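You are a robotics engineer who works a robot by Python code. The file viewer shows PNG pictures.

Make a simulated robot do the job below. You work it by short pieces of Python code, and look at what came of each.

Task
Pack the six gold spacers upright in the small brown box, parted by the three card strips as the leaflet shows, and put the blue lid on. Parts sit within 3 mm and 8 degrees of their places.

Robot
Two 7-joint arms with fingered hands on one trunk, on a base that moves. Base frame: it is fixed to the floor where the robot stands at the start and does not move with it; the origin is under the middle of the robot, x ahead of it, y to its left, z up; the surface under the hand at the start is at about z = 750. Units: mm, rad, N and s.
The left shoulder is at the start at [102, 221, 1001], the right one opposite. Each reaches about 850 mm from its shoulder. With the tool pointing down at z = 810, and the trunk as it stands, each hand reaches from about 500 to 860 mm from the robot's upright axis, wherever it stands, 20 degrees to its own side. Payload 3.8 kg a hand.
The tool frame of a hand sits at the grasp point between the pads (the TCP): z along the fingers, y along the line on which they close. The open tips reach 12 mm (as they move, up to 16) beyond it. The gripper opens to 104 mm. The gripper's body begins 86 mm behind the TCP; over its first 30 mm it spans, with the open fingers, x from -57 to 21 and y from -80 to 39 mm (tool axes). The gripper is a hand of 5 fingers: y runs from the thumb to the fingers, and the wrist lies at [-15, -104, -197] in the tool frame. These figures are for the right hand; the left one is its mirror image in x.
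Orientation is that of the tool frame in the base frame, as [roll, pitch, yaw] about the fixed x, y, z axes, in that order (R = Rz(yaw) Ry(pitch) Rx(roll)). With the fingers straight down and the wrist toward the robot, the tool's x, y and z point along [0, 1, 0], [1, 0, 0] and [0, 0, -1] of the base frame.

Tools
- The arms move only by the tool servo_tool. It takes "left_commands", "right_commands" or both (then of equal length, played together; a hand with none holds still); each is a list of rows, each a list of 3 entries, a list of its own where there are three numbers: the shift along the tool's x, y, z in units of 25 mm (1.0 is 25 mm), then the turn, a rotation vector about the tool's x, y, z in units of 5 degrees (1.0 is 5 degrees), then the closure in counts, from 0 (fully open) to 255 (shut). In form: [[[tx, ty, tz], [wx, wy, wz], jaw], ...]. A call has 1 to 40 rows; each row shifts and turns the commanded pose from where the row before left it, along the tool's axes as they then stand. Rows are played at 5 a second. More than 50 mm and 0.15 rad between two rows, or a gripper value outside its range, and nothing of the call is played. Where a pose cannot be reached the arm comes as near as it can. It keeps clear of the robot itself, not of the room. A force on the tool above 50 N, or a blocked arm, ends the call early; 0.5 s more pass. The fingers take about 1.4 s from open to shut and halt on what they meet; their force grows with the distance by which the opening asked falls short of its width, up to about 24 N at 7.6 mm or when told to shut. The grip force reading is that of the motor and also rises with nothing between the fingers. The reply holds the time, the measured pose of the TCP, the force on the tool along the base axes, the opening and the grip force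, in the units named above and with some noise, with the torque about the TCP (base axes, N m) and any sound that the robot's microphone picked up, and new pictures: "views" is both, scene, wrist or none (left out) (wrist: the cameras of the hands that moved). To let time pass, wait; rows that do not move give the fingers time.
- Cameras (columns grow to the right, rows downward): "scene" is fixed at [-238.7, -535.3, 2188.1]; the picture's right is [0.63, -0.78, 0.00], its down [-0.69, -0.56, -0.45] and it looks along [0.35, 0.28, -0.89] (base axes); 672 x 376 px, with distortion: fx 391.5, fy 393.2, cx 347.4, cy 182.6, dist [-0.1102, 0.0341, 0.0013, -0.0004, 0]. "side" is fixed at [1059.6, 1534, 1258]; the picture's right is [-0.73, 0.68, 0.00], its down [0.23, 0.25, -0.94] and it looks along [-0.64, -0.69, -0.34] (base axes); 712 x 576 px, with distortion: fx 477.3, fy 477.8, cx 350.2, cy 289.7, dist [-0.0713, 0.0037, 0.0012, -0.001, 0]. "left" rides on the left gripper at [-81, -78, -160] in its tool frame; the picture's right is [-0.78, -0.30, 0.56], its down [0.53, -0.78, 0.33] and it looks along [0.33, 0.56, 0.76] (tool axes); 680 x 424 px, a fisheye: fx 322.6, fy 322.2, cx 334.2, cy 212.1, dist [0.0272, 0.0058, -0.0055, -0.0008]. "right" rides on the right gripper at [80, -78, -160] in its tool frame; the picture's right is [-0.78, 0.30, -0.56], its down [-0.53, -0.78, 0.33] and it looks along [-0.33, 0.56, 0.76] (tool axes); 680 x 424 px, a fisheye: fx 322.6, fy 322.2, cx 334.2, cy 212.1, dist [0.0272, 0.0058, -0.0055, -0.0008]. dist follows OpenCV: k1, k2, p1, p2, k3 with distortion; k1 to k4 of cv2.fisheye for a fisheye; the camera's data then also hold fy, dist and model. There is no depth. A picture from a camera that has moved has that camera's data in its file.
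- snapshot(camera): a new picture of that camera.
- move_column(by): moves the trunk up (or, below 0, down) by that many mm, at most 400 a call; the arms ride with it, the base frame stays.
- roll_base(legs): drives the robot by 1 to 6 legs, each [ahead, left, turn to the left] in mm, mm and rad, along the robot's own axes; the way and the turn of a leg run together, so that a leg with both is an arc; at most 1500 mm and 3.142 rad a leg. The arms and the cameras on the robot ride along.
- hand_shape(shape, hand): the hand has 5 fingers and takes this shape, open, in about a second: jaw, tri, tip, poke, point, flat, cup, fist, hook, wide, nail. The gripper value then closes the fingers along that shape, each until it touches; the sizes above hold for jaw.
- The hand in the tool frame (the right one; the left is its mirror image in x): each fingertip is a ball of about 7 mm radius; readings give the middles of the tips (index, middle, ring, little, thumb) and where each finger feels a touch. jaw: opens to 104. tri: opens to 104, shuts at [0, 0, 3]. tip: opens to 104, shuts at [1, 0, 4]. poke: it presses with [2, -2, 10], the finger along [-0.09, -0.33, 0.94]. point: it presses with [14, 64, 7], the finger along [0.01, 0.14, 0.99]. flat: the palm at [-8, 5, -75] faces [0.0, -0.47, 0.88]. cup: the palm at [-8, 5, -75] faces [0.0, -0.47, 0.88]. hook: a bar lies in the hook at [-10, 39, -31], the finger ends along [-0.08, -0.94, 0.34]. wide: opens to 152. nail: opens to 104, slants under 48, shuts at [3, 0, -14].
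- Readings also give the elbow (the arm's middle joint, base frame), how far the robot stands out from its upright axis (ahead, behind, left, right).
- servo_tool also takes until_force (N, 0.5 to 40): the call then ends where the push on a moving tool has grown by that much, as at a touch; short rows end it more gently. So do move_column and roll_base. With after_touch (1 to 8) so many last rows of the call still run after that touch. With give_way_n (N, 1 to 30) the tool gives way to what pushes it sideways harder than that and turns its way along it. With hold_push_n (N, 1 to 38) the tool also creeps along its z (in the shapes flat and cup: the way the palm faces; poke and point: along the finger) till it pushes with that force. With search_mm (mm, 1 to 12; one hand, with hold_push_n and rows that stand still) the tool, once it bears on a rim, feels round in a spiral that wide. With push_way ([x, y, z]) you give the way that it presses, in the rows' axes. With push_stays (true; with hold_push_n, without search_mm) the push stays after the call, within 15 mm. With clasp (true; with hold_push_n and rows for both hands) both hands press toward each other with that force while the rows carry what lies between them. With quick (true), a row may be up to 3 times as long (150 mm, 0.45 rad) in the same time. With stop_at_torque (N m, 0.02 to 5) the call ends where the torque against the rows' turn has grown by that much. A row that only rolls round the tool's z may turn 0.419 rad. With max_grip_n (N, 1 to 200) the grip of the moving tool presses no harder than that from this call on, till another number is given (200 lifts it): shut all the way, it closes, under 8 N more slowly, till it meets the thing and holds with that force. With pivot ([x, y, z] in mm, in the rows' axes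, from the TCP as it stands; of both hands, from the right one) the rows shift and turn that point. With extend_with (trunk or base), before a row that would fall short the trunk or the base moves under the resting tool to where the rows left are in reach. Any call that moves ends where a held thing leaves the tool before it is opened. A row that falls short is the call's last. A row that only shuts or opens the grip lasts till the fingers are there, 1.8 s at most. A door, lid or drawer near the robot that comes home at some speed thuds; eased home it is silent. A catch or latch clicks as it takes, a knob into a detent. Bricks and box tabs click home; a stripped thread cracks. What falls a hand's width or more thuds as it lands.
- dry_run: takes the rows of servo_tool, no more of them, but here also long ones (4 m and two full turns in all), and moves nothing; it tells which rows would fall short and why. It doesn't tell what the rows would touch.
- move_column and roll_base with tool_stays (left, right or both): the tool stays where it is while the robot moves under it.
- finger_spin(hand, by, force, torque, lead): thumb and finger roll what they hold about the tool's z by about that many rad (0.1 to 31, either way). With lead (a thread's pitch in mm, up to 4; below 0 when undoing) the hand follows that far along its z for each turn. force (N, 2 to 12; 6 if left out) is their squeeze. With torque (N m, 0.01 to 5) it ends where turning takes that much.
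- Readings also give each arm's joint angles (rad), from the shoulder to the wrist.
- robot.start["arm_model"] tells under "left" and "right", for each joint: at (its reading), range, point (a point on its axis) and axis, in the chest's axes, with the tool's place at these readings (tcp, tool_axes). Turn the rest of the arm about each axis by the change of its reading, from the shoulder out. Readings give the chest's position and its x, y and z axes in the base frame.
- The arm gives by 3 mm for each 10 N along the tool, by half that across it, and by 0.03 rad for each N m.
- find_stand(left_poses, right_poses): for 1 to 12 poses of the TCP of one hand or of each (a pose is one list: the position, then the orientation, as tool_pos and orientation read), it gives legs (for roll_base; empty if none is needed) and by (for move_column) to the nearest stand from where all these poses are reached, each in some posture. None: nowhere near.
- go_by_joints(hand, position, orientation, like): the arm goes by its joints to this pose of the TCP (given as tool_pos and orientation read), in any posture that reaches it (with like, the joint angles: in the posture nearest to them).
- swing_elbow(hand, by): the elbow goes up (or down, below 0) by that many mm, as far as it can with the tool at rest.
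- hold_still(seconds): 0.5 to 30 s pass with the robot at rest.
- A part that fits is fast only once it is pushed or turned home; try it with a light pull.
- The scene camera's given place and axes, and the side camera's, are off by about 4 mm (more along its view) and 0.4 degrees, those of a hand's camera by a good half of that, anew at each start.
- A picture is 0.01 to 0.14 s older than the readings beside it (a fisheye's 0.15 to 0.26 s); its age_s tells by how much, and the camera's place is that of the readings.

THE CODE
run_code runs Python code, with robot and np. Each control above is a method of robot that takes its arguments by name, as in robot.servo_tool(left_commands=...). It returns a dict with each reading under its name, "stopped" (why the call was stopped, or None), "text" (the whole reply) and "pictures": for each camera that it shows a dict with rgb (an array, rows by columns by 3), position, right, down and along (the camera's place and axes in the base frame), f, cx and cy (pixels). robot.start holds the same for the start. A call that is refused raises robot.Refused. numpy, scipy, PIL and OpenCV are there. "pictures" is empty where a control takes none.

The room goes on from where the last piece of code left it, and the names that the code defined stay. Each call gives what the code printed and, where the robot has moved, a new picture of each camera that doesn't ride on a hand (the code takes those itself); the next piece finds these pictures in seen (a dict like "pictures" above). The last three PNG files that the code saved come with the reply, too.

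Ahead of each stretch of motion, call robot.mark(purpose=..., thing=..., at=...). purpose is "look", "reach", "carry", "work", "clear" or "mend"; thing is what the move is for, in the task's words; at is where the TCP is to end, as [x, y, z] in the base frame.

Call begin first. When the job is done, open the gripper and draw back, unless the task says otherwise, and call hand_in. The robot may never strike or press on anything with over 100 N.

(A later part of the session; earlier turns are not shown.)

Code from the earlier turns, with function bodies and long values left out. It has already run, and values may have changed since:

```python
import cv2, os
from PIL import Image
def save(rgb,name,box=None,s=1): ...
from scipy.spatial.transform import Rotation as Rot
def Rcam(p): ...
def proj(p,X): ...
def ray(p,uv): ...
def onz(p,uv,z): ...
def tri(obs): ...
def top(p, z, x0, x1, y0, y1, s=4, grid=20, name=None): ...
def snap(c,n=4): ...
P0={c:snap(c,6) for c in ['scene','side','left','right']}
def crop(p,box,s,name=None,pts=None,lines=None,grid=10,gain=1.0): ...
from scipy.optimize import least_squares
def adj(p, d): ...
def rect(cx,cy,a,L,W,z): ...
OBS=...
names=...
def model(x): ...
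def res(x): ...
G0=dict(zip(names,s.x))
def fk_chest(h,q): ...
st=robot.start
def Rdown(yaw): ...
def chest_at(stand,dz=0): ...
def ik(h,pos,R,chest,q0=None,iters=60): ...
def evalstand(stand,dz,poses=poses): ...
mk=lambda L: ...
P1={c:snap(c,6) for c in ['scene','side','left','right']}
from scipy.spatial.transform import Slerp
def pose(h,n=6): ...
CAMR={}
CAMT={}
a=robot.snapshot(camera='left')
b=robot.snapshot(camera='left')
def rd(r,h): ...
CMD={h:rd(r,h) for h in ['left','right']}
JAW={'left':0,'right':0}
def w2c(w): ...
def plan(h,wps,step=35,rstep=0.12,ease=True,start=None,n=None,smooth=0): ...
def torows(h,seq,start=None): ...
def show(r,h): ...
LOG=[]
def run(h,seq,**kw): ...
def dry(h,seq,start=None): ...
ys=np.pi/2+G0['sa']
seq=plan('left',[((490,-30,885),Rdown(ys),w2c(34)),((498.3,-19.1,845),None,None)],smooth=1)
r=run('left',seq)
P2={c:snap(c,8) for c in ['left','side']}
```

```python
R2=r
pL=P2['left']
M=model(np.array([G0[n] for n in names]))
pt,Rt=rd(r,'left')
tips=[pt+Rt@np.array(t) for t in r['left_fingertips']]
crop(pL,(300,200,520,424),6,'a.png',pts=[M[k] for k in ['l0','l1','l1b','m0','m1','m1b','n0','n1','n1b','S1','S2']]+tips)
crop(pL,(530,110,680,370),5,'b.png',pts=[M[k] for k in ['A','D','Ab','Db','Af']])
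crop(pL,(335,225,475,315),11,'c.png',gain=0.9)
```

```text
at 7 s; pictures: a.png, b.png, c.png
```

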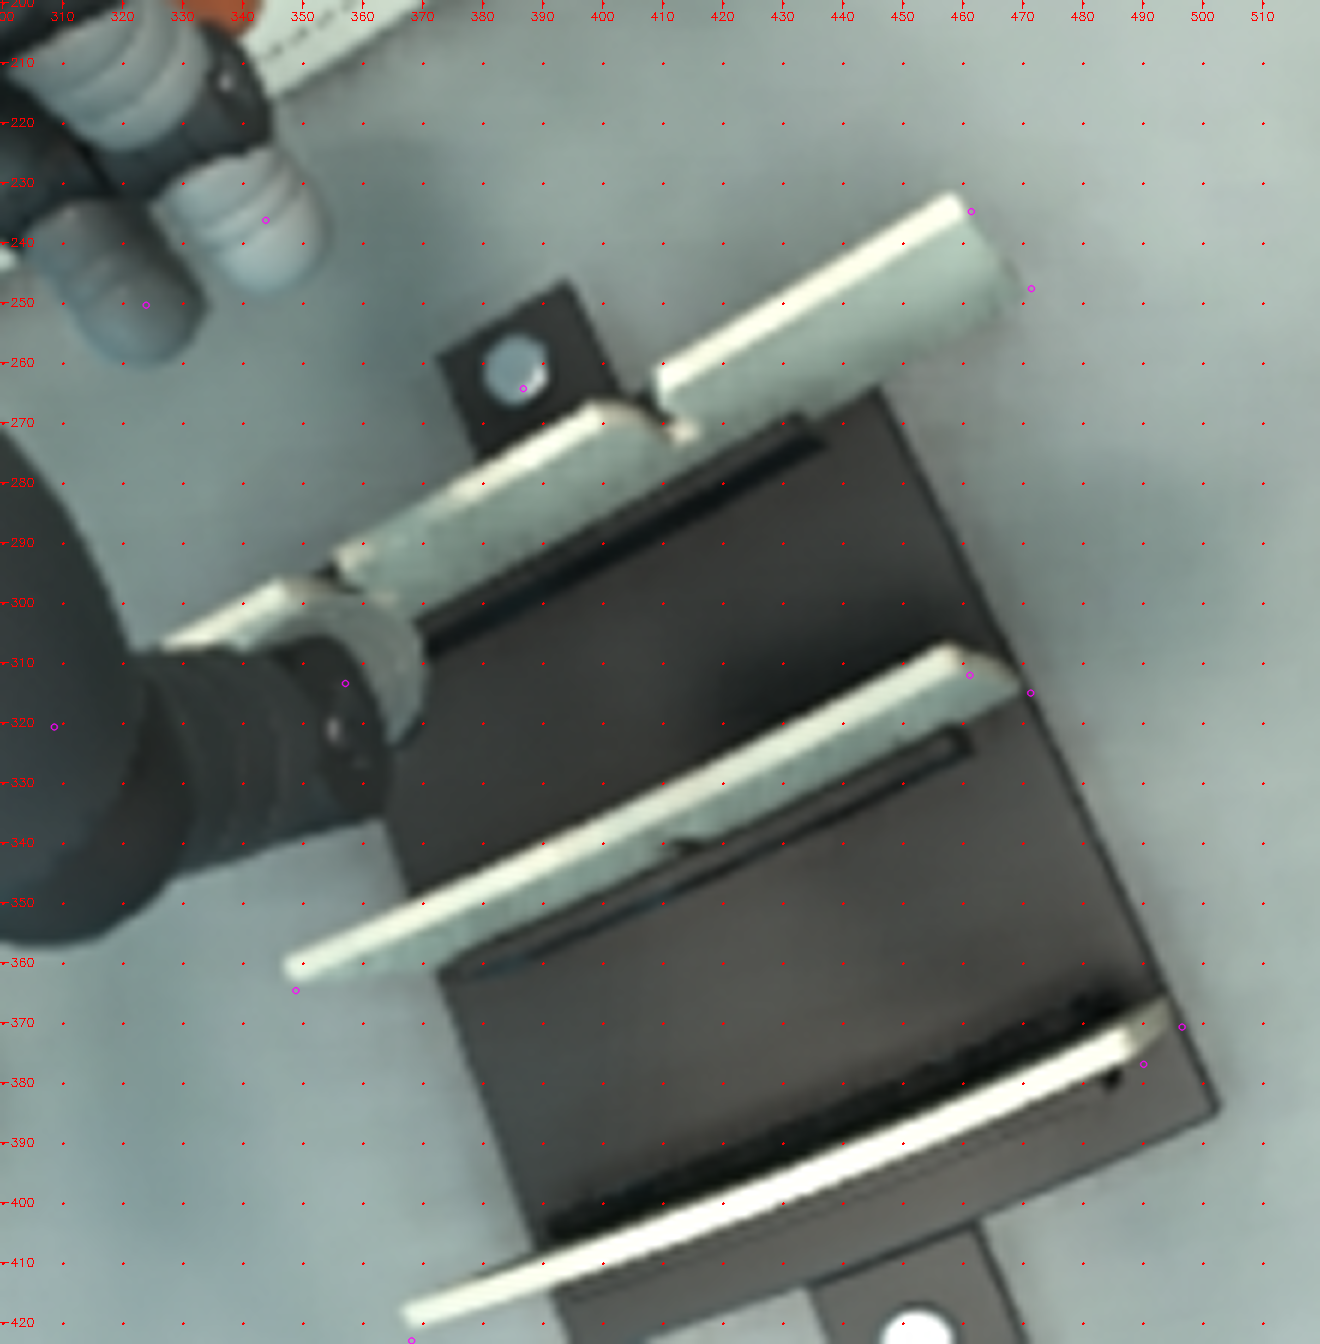

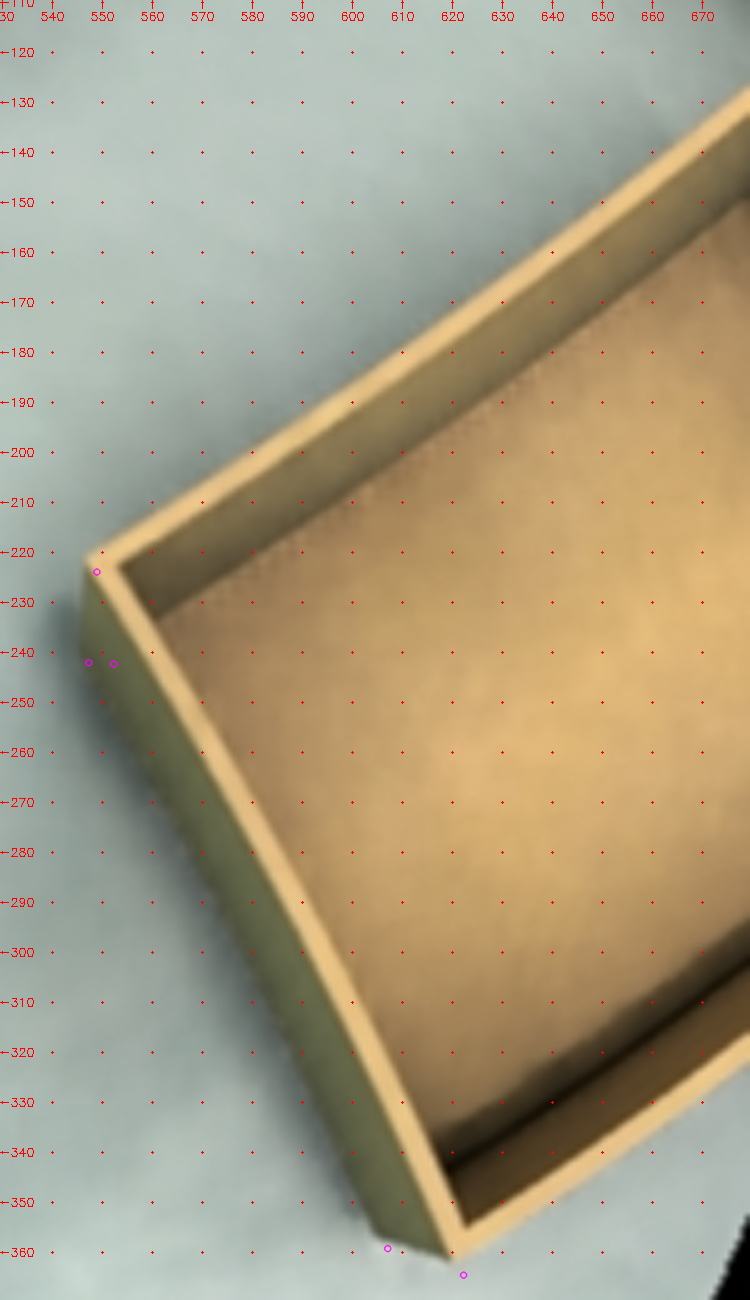

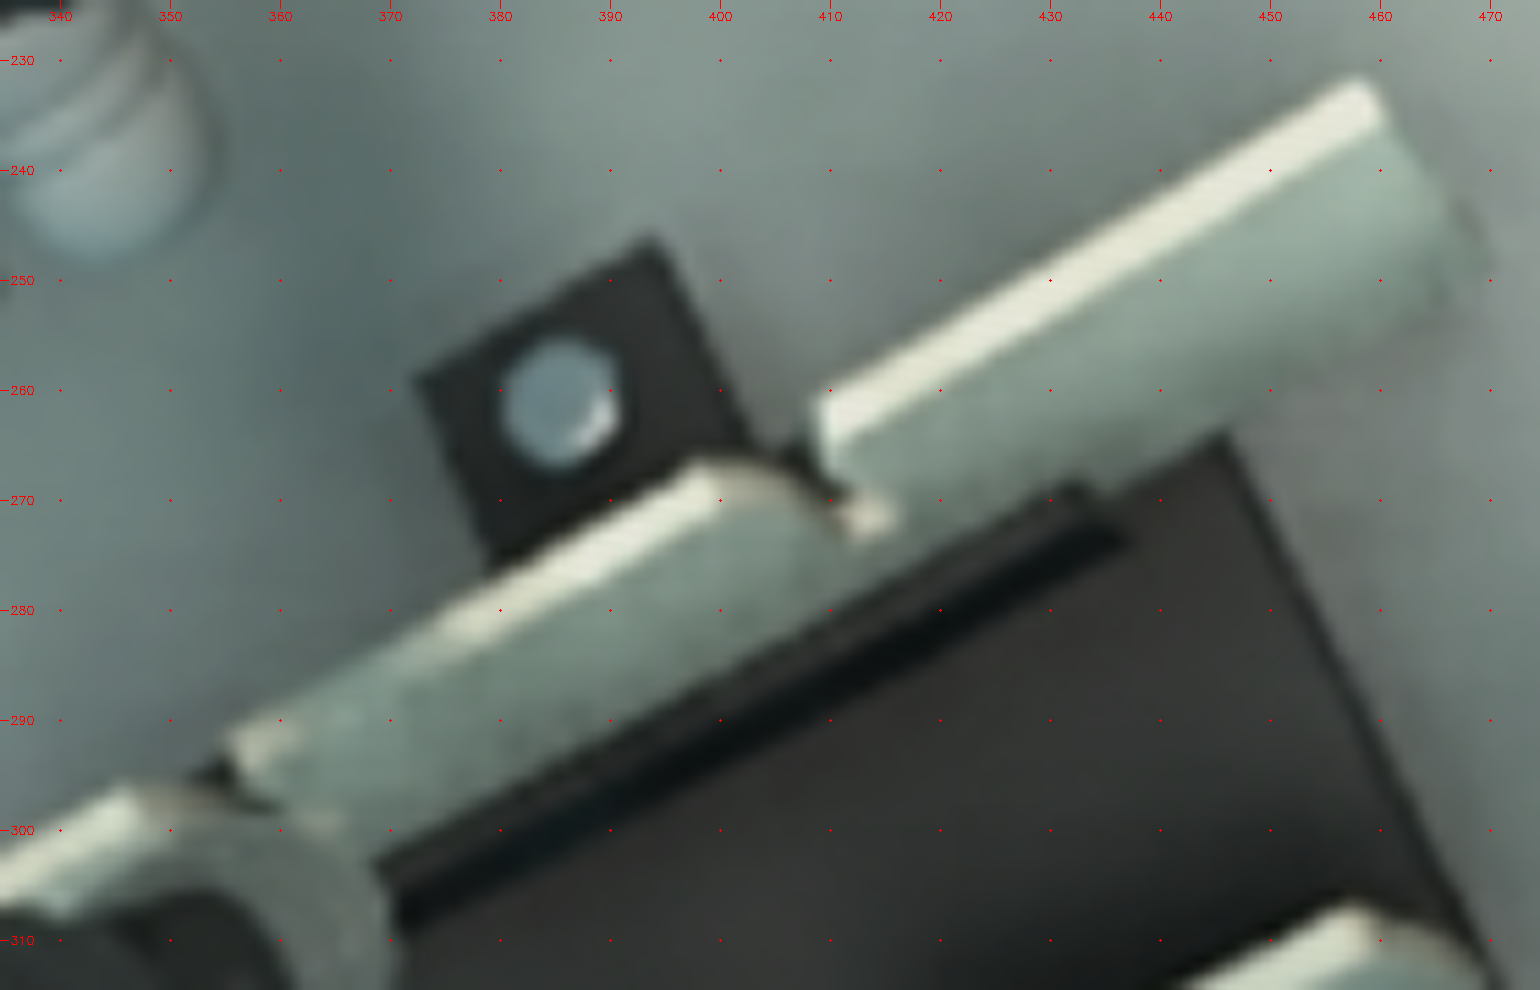

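```python
from scipy.ndimage import map_coordinates, gaussian_filter1d
EZ=np.array([0,0,1.])
def lin(p):
    if '_lin' not in p: p['_lin']=(p['rgb'].astype(float)/255)**1.0
    return p['_lin']
def inmask(uv,masks):
    for m in masks:
        if cv2.pointPolygonTest(np.array(m,np.float32),(float(uv[0]),float(uv[1])),False)>=0: return True
    return False
def meas_edge(p,img,A,B,inw,pol,w=3,masks=(),sp=4,thr=0.02,tr=(0.06,0.94),ch=None):
    ua,ub=proj(p,A),proj(p,B); n=max(1,int(np.linalg.norm(ua-ub)*(tr[1]-tr[0])/sp)); out=[]
    H,W=img.shape[:2]
    for t in tr[0]+(np.arange(n)+.5)/n*(tr[1]-tr[0]):
        X=A+t*(B-A); u=proj(p,X); 
        if not(4<u[0]<W-5 and 4<u[1]<H-5) or inmask(u,masks): continue
        if p['model']=='fisheye' and np.hypot(u[0]-p['cx'],u[1]-p['cy'])>362: continue
        tg=proj(p,X+(B-A)*1e-3)-u; tg/=np.linalg.norm(tg); nn=np.array([-tg[1],tg[0]])
        if (proj(p,X+inw*0.5)-u)@nn<0: nn=-nn
        s=np.arange(-w-1.5,w+1.51,0.25)
        pts=u[None,None]+s[:,None,None]*nn+np.array([-1,0,1])[None,:,None]*tg*min(1.3,sp/3)
        prof=np.stack([map_coordinates(img[...,c],[pts[...,1],pts[...,0]],order=1).mean(1) for c in range(3)],-1)
        g=gaussian_filter1d(prof,2.0,axis=0,order=1,mode='nearest')*4
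        if ch is not None: m=g@np.array(ch)*pol
        elif pol==0: m=np.linalg.norm(g,axis=1)/1.7
        else: m=pol*g.mean(1)
        i=6+np.argmax((m*np.exp(-0.5*(s/(1.5*w))**2))[6:-6])
        while i+1<len(m)-1 and m[i+1]>m[i]: i+=1
        while i-1>0 and m[i-1]>m[i]: i-=1
        if i<=3 or i>=len(m)-4 or m[i]<thr: continue
        d=0.5*(m[i-1]-m[i+1])/(m[i-1]-2*m[i]+m[i+1]-1e-12)
        out.append((t,u+nn*(s[i]+d*0.25),nn))
    return out
def fit(params,sigs,views,edgefn,ws=(4,2.5,1.5),extra=None,spx=0.5,verbose=True):
    """params: dict; sigs: dict of prior sigma for the free ones; views: list of dict(p,camfn,edges,masks)"""
    g=dict(params); free=list(sigs); x0=np.array([params[k] for k in free],float); sg=np.array([sigs[k] for k in free],float); x=np.zeros(len(free))
    def G(x): h=dict(params); h.update(zip(free,x0+x*sg)); return h
    for w in ws:
        g=G(x); E=edgefn(g); obs=[]
        for v in views:
            q=v['cam'](g); img=lin(v['p']); o=[]
            for k in v['edges']:
                kw={}
                if isinstance(k,tuple): k,kw=k[0],dict(k[1])
                A,B,inw,pol=E[k][:4]; pol=kw.pop('pol',pol)
                m=meas_edge(q,img,A,B,inw,pol,w,v.get('masks',()),**kw)
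                if m: o.append((k,np.array([a[0] for a in m]),np.array([a[1] for a in m]),np.array([a[2] for a in m])))
            obs.append(o)
        def res(x):
            g=G(x); E=edgefn(g); r=[]
            for v,o in zip(views,obs):
                if not o: continue
                q=v['cam'](g)
                X=np.concatenate([E[k][0]+t[:,None]*(E[k][1]-E[k][0]) for k,t,u,n in o])
                e=((proj(q,X)-np.concatenate([a[2] for a in o]))*np.concatenate([a[3] for a in o])).sum(1)/spx
                wt=np.concatenate([np.full(len(a[1]),min(1,np.sqrt(5/len(a[1])))) for a in o])
                r.append(np.sign(e)*np.sqrt(np.log1p(e*e))*wt)
            if extra: r.append(np.asarray(extra(g),float))
            return np.concatenate(r+[x])
        s=least_squares(res,x,diff_step=None,x_scale='jac'); x=s.x
    g=G(x); sd=np.sqrt(np.diag(np.linalg.inv(s.jac.T@s.jac)))*sg
    for v,o in zip(views,obs): v['obs']=o; v['q']=v['cam'](g); v['E']=edgefn(g)
    if verbose: print('  '.join('%s %.3f(%.3f)'%(k,g[k],e) if e<0.05 else '%s %.1f(%.1f)'%(k,g[k],e) for k,e in zip(free,sd) if not k.startswith('_')))
    return g
def overlay(v,box,s,name,gain=1.0,extra=None):
    E=v['E']; ks=[k[0] if isinstance(k,tuple) else k for k in v['edges']]
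    a=crop(v['q'],box,s,None,lines=[(E[k][0],E[k][1]) for k in ks]+(extra or []),grid=0,gain=gain)
    for k,t,u,n in v['obs']:
        for uv in u: cv2.circle(a,(int((uv[0]-box[0]+.5)*s-.5),int((uv[1]-box[1]+.5)*s-.5)),2,(255,0,0),-1)
    Image.fromarray(a).save(name)
def resid(v):
    E=v['E']; print(' '.join('%s:%.1f/%d'%(k,np.median(((proj(v['q'],E[k][0]+t[:,None]*(E[k][1]-E[k][0]))-u)*n).sum(1)),len(t)) for k,t,u,n in v['obs']))
def box_edges(g,E):
    a=g['ba']; u=np.array([np.cos(a),np.sin(a),0]); v=np.array([-np.sin(a),np.cos(a),0])
    zt=g['bz']-g['bH']; t=g['bt']
    O=rect(g['bx'],g['by'],a,g['bL'],g['bW'],g['bz']); I=rect(g['bx'],g['by'],a,g['bL']-2*t,g['bW']-2*t,g['bz'])
    Bo=rect(g['bx'],g['by'],a,g['bL'],g['bW'],zt); F=rect(g['bx'],g['by'],a,g['bL']-2*t,g['bW']-2*t,zt+g['bf'])
    outs=[u,-v,-u,v]
    for i,nm in enumerate(['far','right','near','left']):
        j=(i+1)%4
        E['o_'+nm]=(O[i],O[j],-outs[i],0); E['i_'+nm]=(I[i],I[j],outs[i],1)
        E['b_'+nm]=(Bo[i],Bo[j],EZ,0); E['f_'+nm]=(F[i],F[j],-outs[i],1)
        E['v_'+'ABCD'[i]]=(O[i],Bo[i],-outs[i],0)
def strip_edges(E,nm,c,R,L,H,T,slots=(),mouth=9):
    # c: middle of the top face; R columns: normal, length, up
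    n,l,up=R.T
    for sn,s in [('p',1),('m',-1)]:
        E[nm+'_t'+sn]=(c+s*n*T/2-l*L/2,c+s*n*T/2+l*L/2,-s*n,1)
        E[nm+'_b'+sn]=(c+s*n*T/2-l*L/2-up*H,c+s*n*T/2+l*L/2-up*H,up,0)
        E[nm+'_e'+sn]=(c+s*l*L/2-n*T/2,c+s*l*L/2+n*T/2,-s*l,1)
        for sn2,s2 in [('p',1),('m',-1)]:
            E[nm+'_v'+sn+sn2]=(c+s*l*L/2+s2*n*T/2,c+s*l*L/2+s2*n*T/2-up*H,-s*l,0)
        if slots:
            y=s*slots
            E[nm+'_s'+sn+'o']=(c+l*(y+s*mouth/2)-n*T/2,c+l*(y+s*mouth/2)+n*T/2,s*l,1)
            E[nm+'_s'+sn+'i']=(c+l*(y-s*mouth/2)-n*T/2,c+l*(y-s*mouth/2)+n*T/2,-s*l,1)
def Rz(a): return Rot.from_euler('z',a).as_matrix()
def lid_edges(g,E):
    a=g['la']; u=np.array([np.cos(a),np.sin(a),0]); v=np.array([-np.sin(a),np.cos(a),0]); outs=[u,-v,-u,v]
    O=rect(g['lx'],g['ly'],a,g['lW'],g['lL'],g['lz']); Bo=rect(g['lx'],g['ly'],a,g['lW'],g['lL'],g['lz']-g['lH'])
    for i,nm in enumerate(['far','right','near','left']):
        j=(i+1)%4; E['lo_'+nm]=(O[i],O[j],-outs[i],0); E['lb_'+nm]=(Bo[i],Bo[j],EZ,0)
def edges0(g):
    E={}; box_edges(g,E); lid_edges(g,E)
    strip_edges(E,'L',np.array([g['x0'],g['y0'],g['sz']]),Rz(g['sa']),g['Ll'],g['sH'],g['sT'],g['slot'],g['mouth'])
    strip_edges(E,'M',np.array([g['x1'],g['y1'],g['sz']]),Rz(g['sa']),g['Ls'],g['sH'],g['sT'])
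    strip_edges(E,'N',np.array([g['x2'],g['y2'],g['sz']]),Rz(g['sa']),g['Ls'],g['sH'],g['sT'])
    return E
def camfn(p,mount,own):
    def f(g):
        d=np.array([g['%s%d'%(mount,i)] for i in range(6)]); q=adj(p,d)
        q['position']=q['position']+np.array([g['%s%d'%(own,i)] for i in range(3)])
        Rw=Rot.from_rotvec([g['%s%d'%(own,i)] for i in range(3,6)]).as_matrix()
        for k in ['right','down','along']: q[k]=Rw@q[k]
        return q
    return f
def addv(par,sig,name,st_,sr,init=None):
    for i in range(6):
        par['%s%d'%(name,i)]=0. if init is None else init[i]; sig['%s%d'%(name,i)]=st_ if i<3 else sr
par={k:G0[k] for k in ['bx','by','ba','bL','bW','bz','lx','ly','lL','lW','lz','sa','sz','Ll','Ls','x0','y0','x1','y1','x2','y2']}
par.update(la=G0['la']-np.pi/2,bH=44,bt=2.8,bf=2.8,lH=22,sH=35.7,sT=3.,slot=23.3,mouth=9.)
sig={k:5. for k in par}; sig.update(ba=.05,la=.05,sa=.05,bf=0.5)
addv(par,sig,'mL',1.5,.003); addv(par,sig,'mR',1.5,.003)
for k in ['_a','_b','_c','_d','_e']: addv(par,sig,k,1.2,.0012)
S=dict(tr=(0.3,0.7),sp=2)
handL=[(0,150),(250,150),(340,180),(340,230),(330,250),(400,350),(395,395),(330,395),(0,424)]
views=[dict(p=P0['left'],cam=camfn(P0['left'],'mL','_a'),masks=[handL],edges=['o_far','o_right','o_near','o_left','i_right','i_near','f_right','L_tp','L_tm','M_tp','M_tm','N_tp','N_tm']+[(k,S) for k in ['L_ep','L_em','M_ep','M_em','N_ep','N_em']]+['lo_left','lb_left']),
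 dict(p=P0['right'],cam=camfn(P0['right'],'mR','_b'),edges=['o_far','o_right','o_near','o_left','i_far','i_left','i_right','f_left','b_right','v_B','v_C','lo_far','lo_right','lo_near','lo_left',('L_tp',dict(tr=(0.03,0.3)))]),
 dict(p=P1['left'],cam=camfn(P1['left'],'mL','_c'),masks=[handL],edges=['o_far','o_right','i_right','b_right','o_near','lo_far','lo_right','lo_near','lo_left','lb_right']),
 dict(p=P1['right'],cam=camfn(P1['right'],'mR','_d'),edges=['lo_far','lo_right','lo_near','lo_left','lb_right','lb_near']),
 dict(p=P2['left'],cam=camfn(P2['left'],'mL','_e'),masks=[[(0,150),(250,150),(356,200),(358,260),(330,303),(372,298),(374,335),(330,360),(0,424)]],edges=['o_far','o_near','o_left','i_far','i_left','i_near','f_far','b_left','v_D','L_tp','L_tm','M_tp','M_tm','N_tp','N_tm','M_vmm']+[(k,S) for k in ['L_em','M_ep','M_em','N_ep','N_em','L_smo','L_smi','L_spo','L_spi']])]
pk={0:OBS['left'],1:OBS['right'],4:dict(l1=(459.2,233.4),m1=(458.8,309),m0=(347.5,361.3),n0=(367.2,419),n1=(487.5,373),m1b=(469.5,313),n1b=(494.5,367.8),A=(546.4,221.3),D=(620.5,362),Db=(604.3,357))}
def pts0(g):
    h=dict(G0); h.update({k:g[k] for k in g if k in h}); h['la']=g['la']+np.pi/2; h['zt']=g['bz']-g['bH']; h['sb']=g['sz']-g['sH']
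    return model(np.array([h[n] for n in names]))
def ex(g):
    M=pts0(g); r=[]
    for i,o in pk.items():
        q=views[i]['cam'](g); ks=[k for k in o if k[0]!='S']
        r+=list(((proj(q,np.array([M[k] for k in ks]))-np.array([o[k] for k in ks]))/0.9).ravel())
    return r
G1=fit(par,sig,views,edges0,ws=(1,3,2,1.5),extra=ex)
for v in views: resid(v)
overlay(views[4],(320,110,680,424),4,'a.png'); overlay(views[0],(350,200,680,424),4,'b.png'); overlay(views[2],(270,220,520,390),5,'c.png')
print({k:round(v,4) for k,v in G1.items() if k.startswith('_')})
```

```text
bx 378.0(1.2)  by -186.3(1.2)  ba -0.277(0.002)  bL 143.4(0.5)  bW 96.4(0.3)  bz 799.8(1.4)  lx 364.9(1.2)  ly -346.9(1.2)  lL 151.4(0.5)  lW 104.8(0.4)  lz 777.3(1.5)  sa -0.243(0.003)  sz 797.0(1.7)  Ll 136.2(0.9)  Ls 89.1(0.6)  x0 498.4(1.3)  y0 -19.8(1.4)  x1 454.8(1.3)  y1 -9.4(1.4)  x2 411.4(1.3)  y2 1.8(1.4)  la -0.223(0.003)  bH 44.7(0.5)  bt 2.9(0.1)  bf 3.2(0.4)  lH 22.6(0.6)  sH 35.2(1.3)  sT 3.4(0.1)  slot 23.4(0.2)  mouth 8.2(0.4)  mL0 0.3(1.2)  mL1 -0.4(1.2)  mL2 -0.7(1.1)  mL3 0.000(0.002)  mL4 0.002(0.002)  mL5 -0.003(0.002)  mR0 -0.9(1.2)  mR1 0.1(1.3)  mR2 0.3(1.2)  mR3 -0.003(0.002)  mR4 0.002(0.002)  mR5 -0.002(0.002)
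o_far:0.1/28 o_right:0.1/10 o_near:0.2/4 o_left:0.0/18 i_right:0.1/19 i_near:-0.1/28 f_right:-0.1/17 L_tp:0.1/21 L_tm:0.0/17 M_tp:0.2/13 M_tm:0.2/13 N_tp:0.2/16 N_tm:0.1/16 L_em:0.2/1 M_em:0.0/1 N_em:0.0/1 lo_left:0.1/22 lb_left:-0.0/26
o_far:0.1/19 o_right:0.1/17 o_near:-0.0/4 o_left:-1.5/10 i_far:0.0/19 i_left:-0.1/10 i_right:0.1/16 f_left:0.2/11 b_right:0.1/15 v_B:-0.1/3 v_C:-0.0/3 lo_far:-0.1/16 lo_right:-0.0/26 lo_near:-0.1/19 lo_left:-0.1/25 L_tp:0.0/3
b_right:0.2/6 lo_far:0.0/17 lo_right:-0.1/27 lo_near:0.0/18 lo_left:0.1/25 lb_right:0.1/25
lo_far:0.1/9 lo_right:-0.0/21 lo_near:0.1/4 lo_left:-0.0/13 lb_right:0.0/20 lb_near:0.0/5
o_far:-0.0/35 o_near:0.1/11 o_left:-0.0/34 i_far:0.1/33 i_left:0.1/32 i_near:-0.1/10 f_far:0.1/34 b_left:0.5/24 v_D:-0.4/3 L_tp:-0.1/29 L_tm:-0.1/24 M_tp:-0.0/27 M_tm:-0.1/27 N_tp:0.0/28 N_tm:-0.1/28 M_vmm:1.3/1 L_em:0.0/1 M_ep:0.2/1 M_em:0.2/1 N_em:-0.2/1 L_smo:0.2/1 L_smi:0.1/1 L_spo:-0.2/1 L_spi:-0.1/1
{'_a0': np.float64(1.4691), '_a1': np.float64(-0.1676), '_a2': np.float64(-0.2236), '_a3': np.float64(-0.0002), '_a4': np.float64(-0.0006), '_a5': np.float64(0.0), '_b0': np.float64(0.0744), '_b1': np.float64(0.7178), '_b2': np.float64(0.3518), '_b3': np.float64(-0.0), '_b4': np.float64(-0.0), '_b5': np.float64(-0.0002), '_c0': np.float64(-0.3061), '_c1': np.float64(-0.192), '_c2': np.float64(-0.1373), '_c3': np.float64(0.0), '_c4': np.float64(0.0001), '_c5': np.float64(0.0001), '_d0': np.float64(-0.2052), '_d1': np.float64(-0.3921), '_d2': np.float64(-0.8462), '_d3': np.float64(-0.0005), '_d4': np.float64(0.0003), '_d5': np.float64(0.0), '_e0': np.float64(-1.2372), '_e1': np.float64(0.2615), '_e2': np.float64(0.6678), '_e3': np.float64(-0.0002), '_e4': np.float64(0.0005), '_e5': np.float64(0.0002)}
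at 7 s; pictures: a.png, b.png, c.png
```

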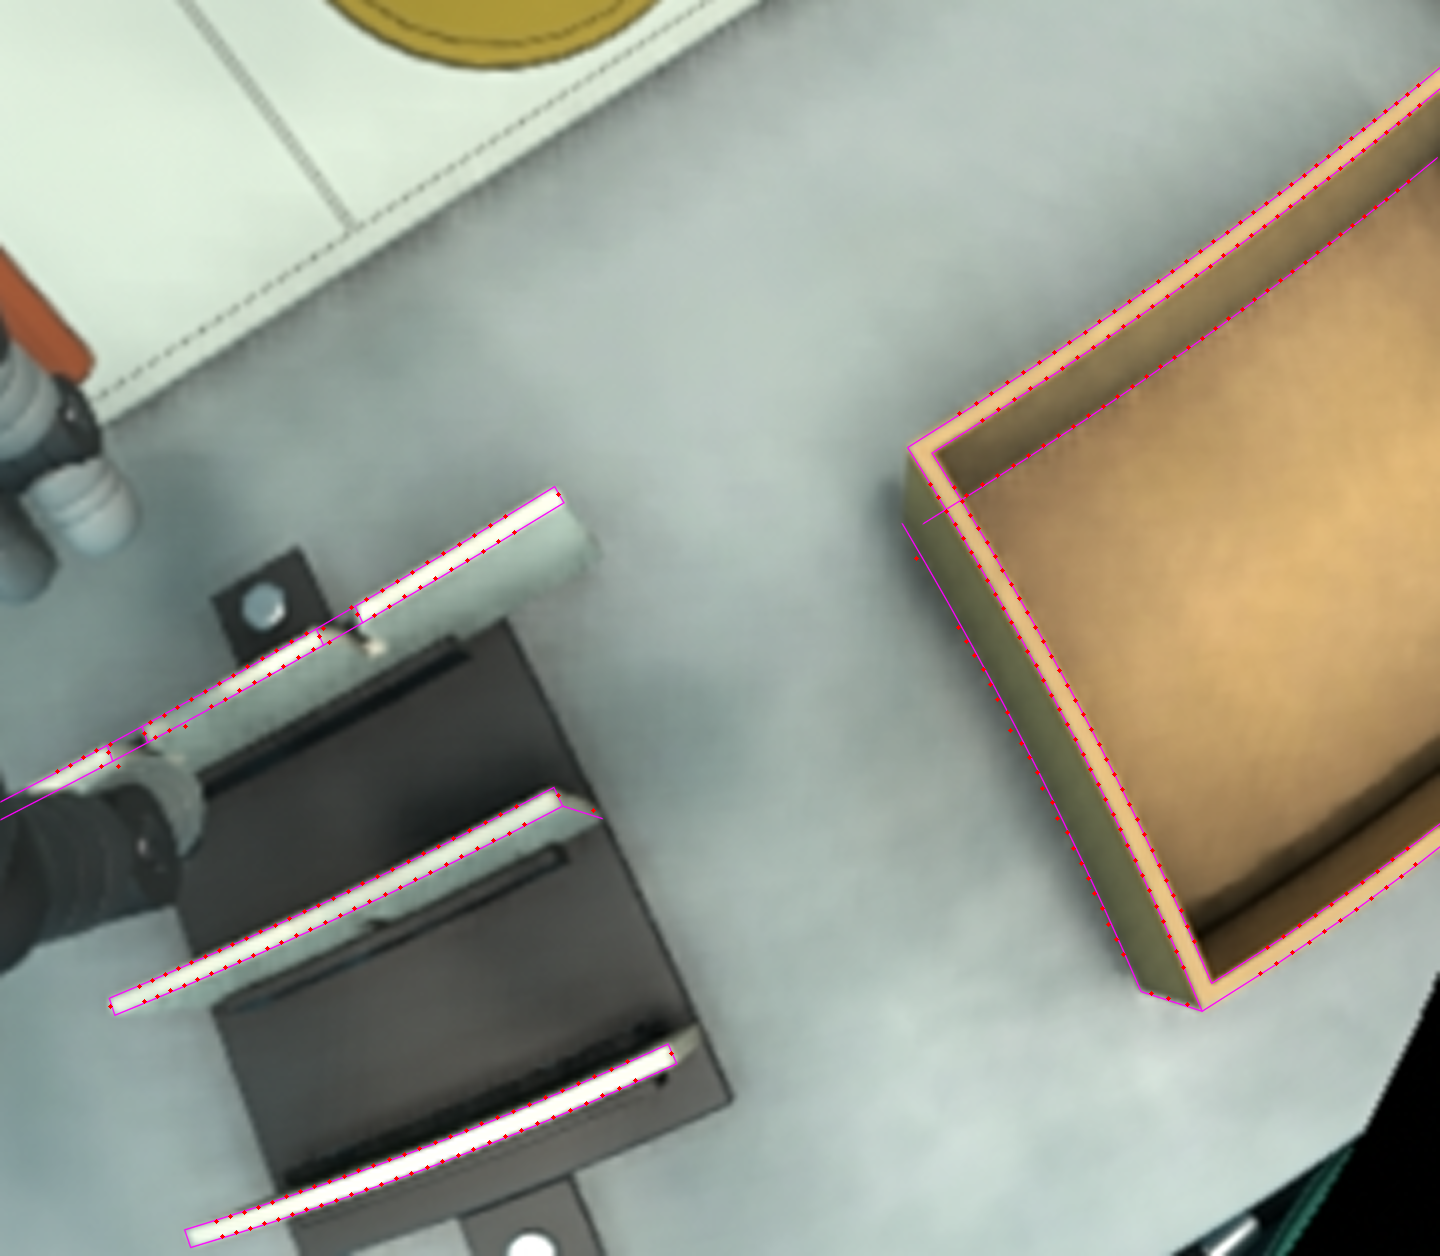

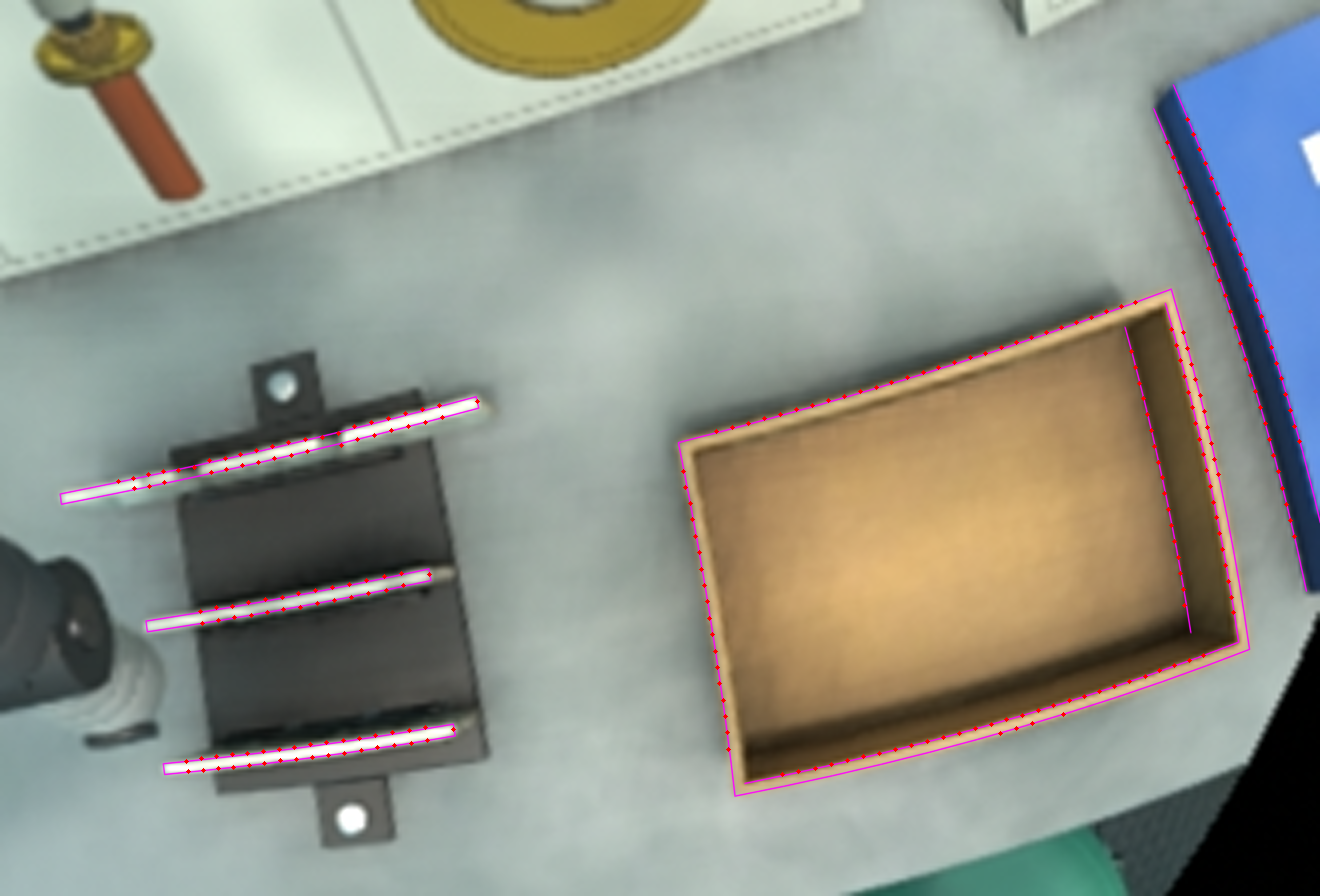

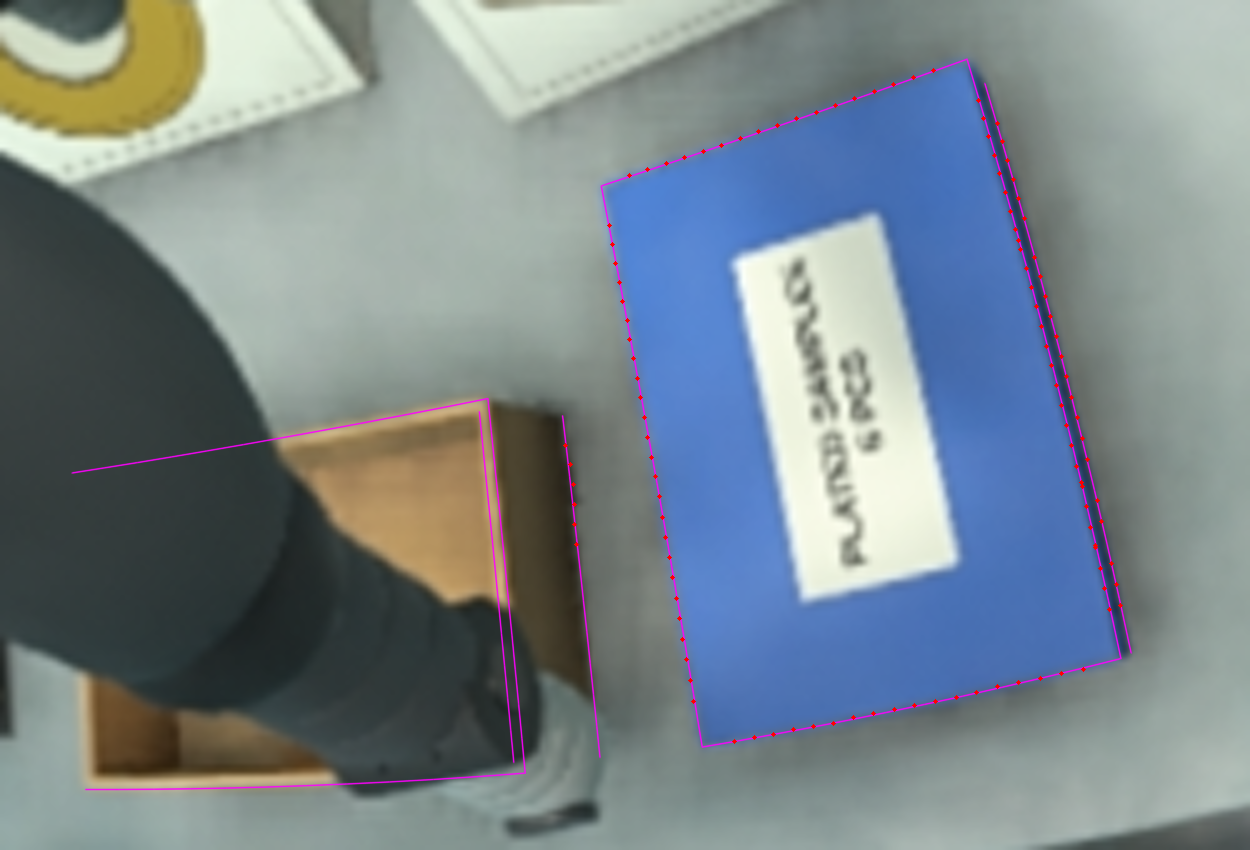

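```python
CMD['left']=(np.array([496.9,-17.0,845.4]),CMD['left'][1])
us=np.array([np.cos(G1['sa']),np.sin(G1['sa']),0]); vs=np.array([-us[1],us[0],0])
tgt=np.array([G1['x0'],G1['y0'],790])+0.6*us
seq=plan('left',[(tgt+[0,0,25],Rdown(np.pi/2+G1['sa']),w2c(26)),(tgt,None,w2c(20))],step=16)
r=run('left',seq)
P3=snap('left',6)
def tipsw(r,h):
    p,R=rd(r,h); return [p+R@np.array(t) for t in r[h+'_fingertips']]
print(P3['position'])
crop(P3,(250,150,520,400),5,'a.png')
```

```text
left t 8.8 stopped None pos [500.9 -22.  789.7] ori [3.138, 0.0, 1.33] err [ 1.9 -2.1 -0.3] F [-0.4, 0.4, 0.4] T [0.0, -0.02, 0.01] w 20.9 gf 0.0
  tips [[-7.7, 16.9, 4.5], [8.8, 16.2, 2.5], [24.8, -7.4, -55.1], [36.3, -8.0, -61.5], [-0.1, -14.2, 2.7]] q [1.588, 1.126, -1.222, 1.742, 1.208, -1.047, 0.405] elbow [112.9, 173.5, 964.7] {}
[404.9 -81.8 949. ]
at 9 s; pictures: scene, side, a.png
```

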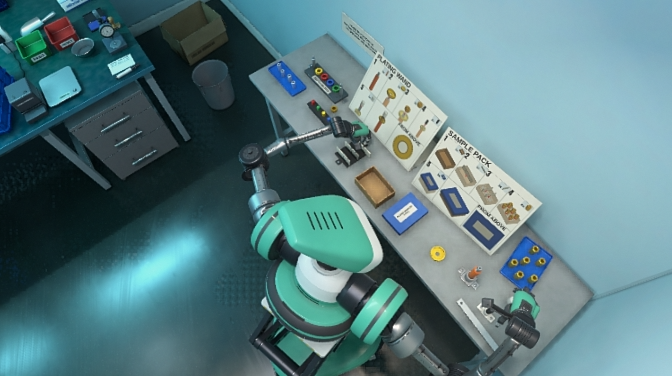

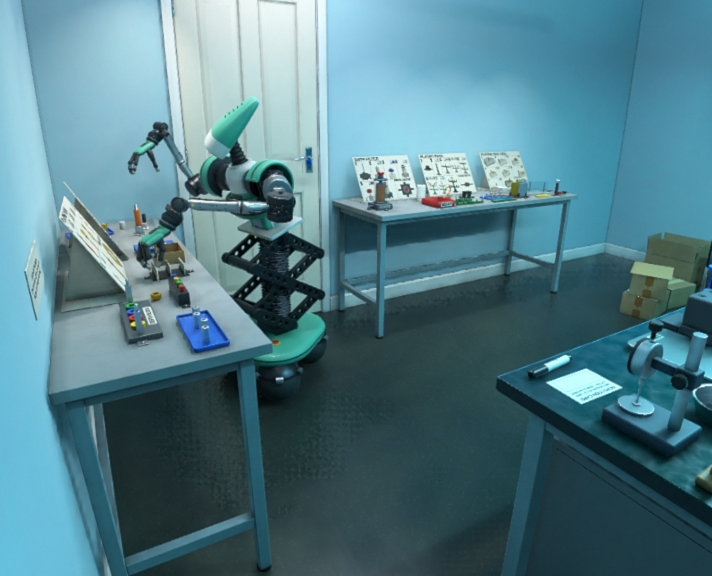

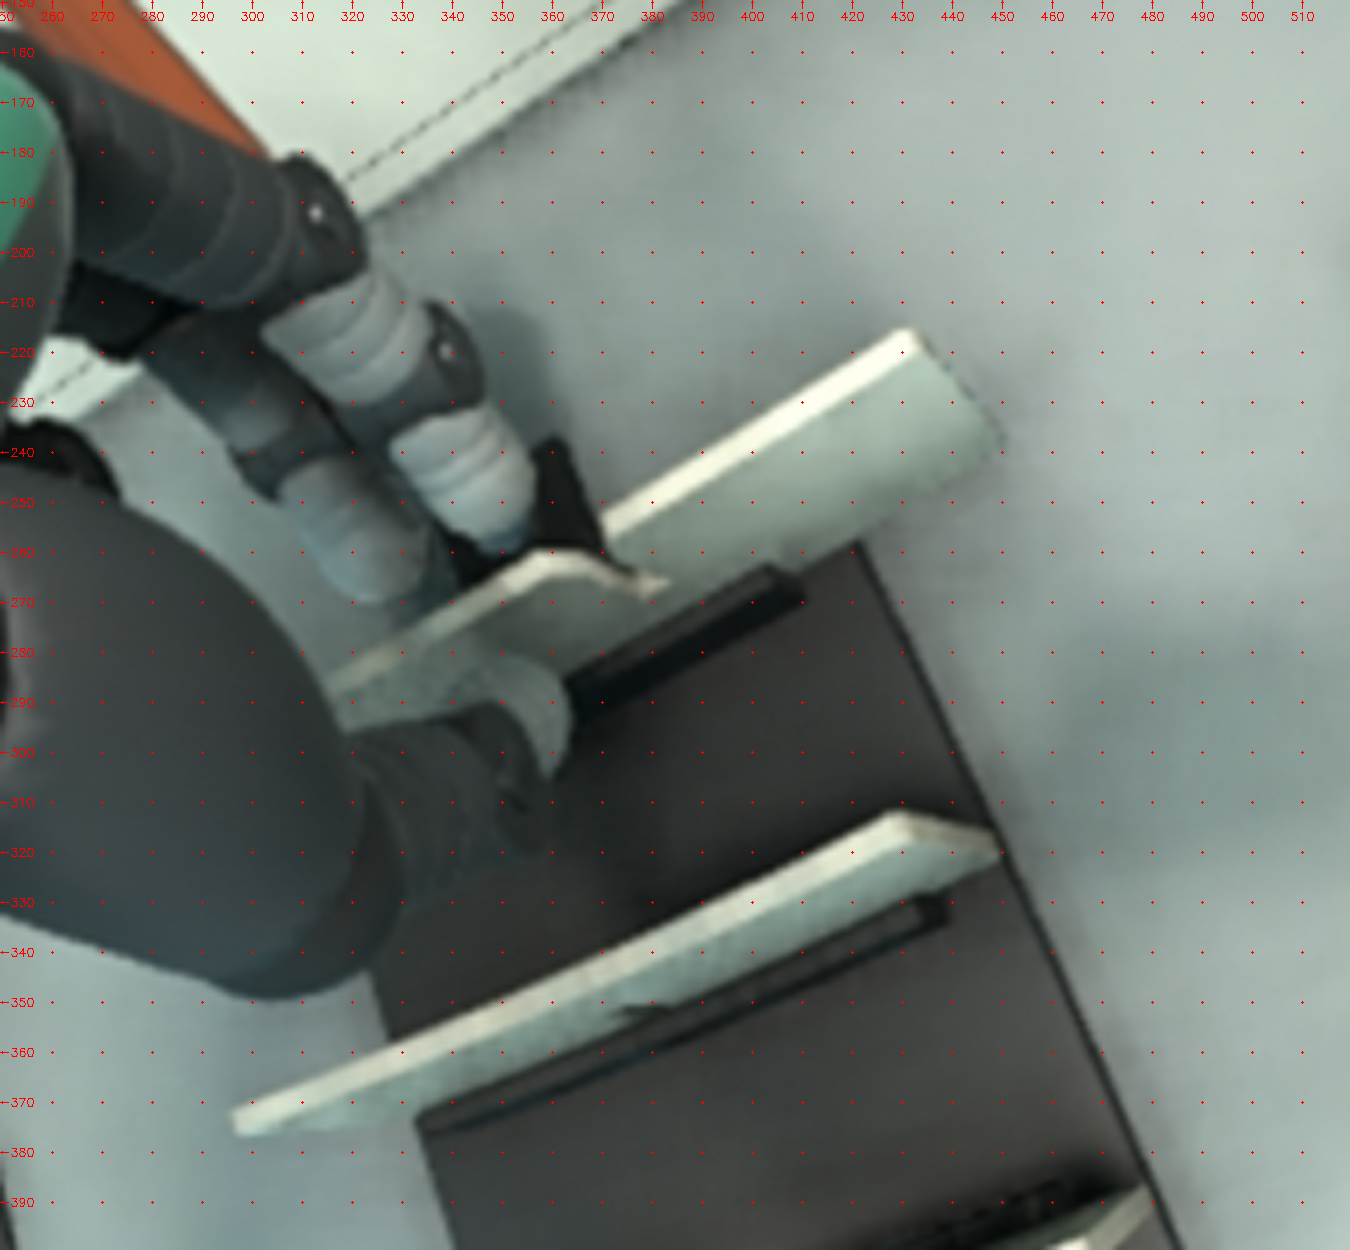

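```python
MT={'left':np.array([-80.5,-78.2,-160.]),'right':np.array([80.5,-78.2,-160.])}
def orth(M): u,s,v=np.linalg.svd(M); return u@v
Rl=np.mean([Rcam(P0['left'])@rd(st,'left')[1],Rcam(P2['left'])@rd(R2,'left')[1],Rcam(P3)@rd(r,'left')[1]],0)
Rr=np.mean([Rcam(P0['right'])@rd(st,'right')[1]],0)
mir=lambda M:np.diag([-1,1,1.])@M@np.diag([-1,1,1.])
print(Rl.round(4),mir(Rr).round(4))
MR={'left':orth((3*Rl+mir(Rr))/4)}; MR['right']=mir(MR['left'])
def tool_of(p,h,own=np.zeros(6)):
    R=Rot.from_rotvec(own[3:]).as_matrix()@Rcam(p).T@MR[h]; R=orth(R)
    return np.array(p['position'])+own[:3]-R@MT[h],R
gv=lambda g,n:np.array([g['%s%d'%(n,i)] for i in range(6)])
par.update(G1); addv(par,sig,'_f',1.2,.0012)
par0=dict(par)
for k in par0:
    if k[0] in '_m' and k!='mouth': par0[k]=0.
views.append(dict(p=P3,cam=camfn(P3,'mL','_f'),masks=[[(0,150),(250,150),(350,200),(360,250),(340,266),(320,280),(366,280),(366,320),(320,350),(0,424)]],
   edges=['o_far','o_near','o_left','i_far','i_left','i_near','f_far','L_tp','L_tm','M_tp','M_tm','N_tp','N_tm']+[(k,S) for k in ['L_em','M_ep','M_em','N_em','L_smo','L_smi']]))
pk[5]=dict(l1=(432,216.7),m0=(296.3,374),m1=(430,314.5),m1b=(449.3,318.5))
G2=fit(par0,sig,views,edges0,ws=(0.6,3,2,1.5),extra=ex)
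resid(views[-1]); overlay(views[-1],(280,60,680,424),3.5,'a.png')
for v,n in [(views[4],'_e'),(views[5],'_f')]:
    p,R=tool_of(v['p'],'left',gv(G2,n)); print(p.round(1),Rot.from_matrix(R).as_euler('xyz').round(4),'strip top in tool',(R.T@(np.array([G2['x0'],G2['y0'],G2['sz']])-p)).round(1))
print(CMD['left'][0])
```

```text
[[-0.7764 -0.2948  0.5571]
 [ 0.5343 -0.7767  0.3336]
 [ 0.3343  0.5566  0.7605]] [[-0.7759 -0.2949  0.5576]
 [ 0.5344 -0.7771  0.3324]
 [ 0.3353  0.5558  0.7607]]
bx 378.1(1.1)  by -186.2(1.1)  ba -0.277(0.002)  bL 143.4(0.5)  bW 96.5(0.3)  bz 799.6(1.4)  lx 365.0(1.2)  ly -346.9(1.1)  lL 151.5(0.5)  lW 104.8(0.4)  lz 777.2(1.4)  sa -0.243(0.003)  sz 796.7(1.5)  Ll 135.8(0.8)  Ls 89.1(0.5)  x0 498.6(1.3)  y0 -19.6(1.3)  x1 454.9(1.2)  y1 -9.2(1.3)  x2 411.3(1.2)  y2 1.9(1.4)  la -0.223(0.003)  bH 44.9(0.5)  bt 2.9(0.1)  bf 3.6(0.4)  lH 22.6(0.6)  sH 35.5(1.1)  sT 3.3(0.1)  slot 23.4(0.2)  mouth 8.0(0.4)  mL0 0.0(1.2)  mL1 -0.8(1.1)  mL2 -0.7(1.1)  mL3 0.000(0.002)  mL4 0.002(0.002)  mL5 -0.003(0.002)  mR0 -0.8(1.2)  mR1 0.1(1.2)  mR2 0.3(1.2)  mR3 -0.003(0.002)  mR4 0.002(0.002)  mR5 -0.002(0.002)
o_far:-0.0/31 o_left:-0.0/46 i_far:-0.0/29 i_left:-0.0/44 f_far:0.1/32 L_tp:-0.1/24 L_tm:-0.1/20 M_tp:-0.0/32 M_tm:-0.1/32 N_tp:-0.1/11 N_tm:-0.0/7 L_em:-0.5/1 M_ep:-0.2/1 M_em:0.4/1 N_em:0.5/1 L_smo:0.1/1 L_smi:1.6/1
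[497.5 -17.1 844.9] [3.1368e+00 8.0000e-04 1.3296e+00] strip top in tool [-2.1  1.4 48.3]
[501.5 -22.9 790.4] [ 3.1381e+00 -3.0000e-04  1.3303e+00] strip top in tool [ 2.6 -3.6 -6.3]
[499.0130956  -19.91680005 790.        ]
at 9 s; pictures: a.png
```

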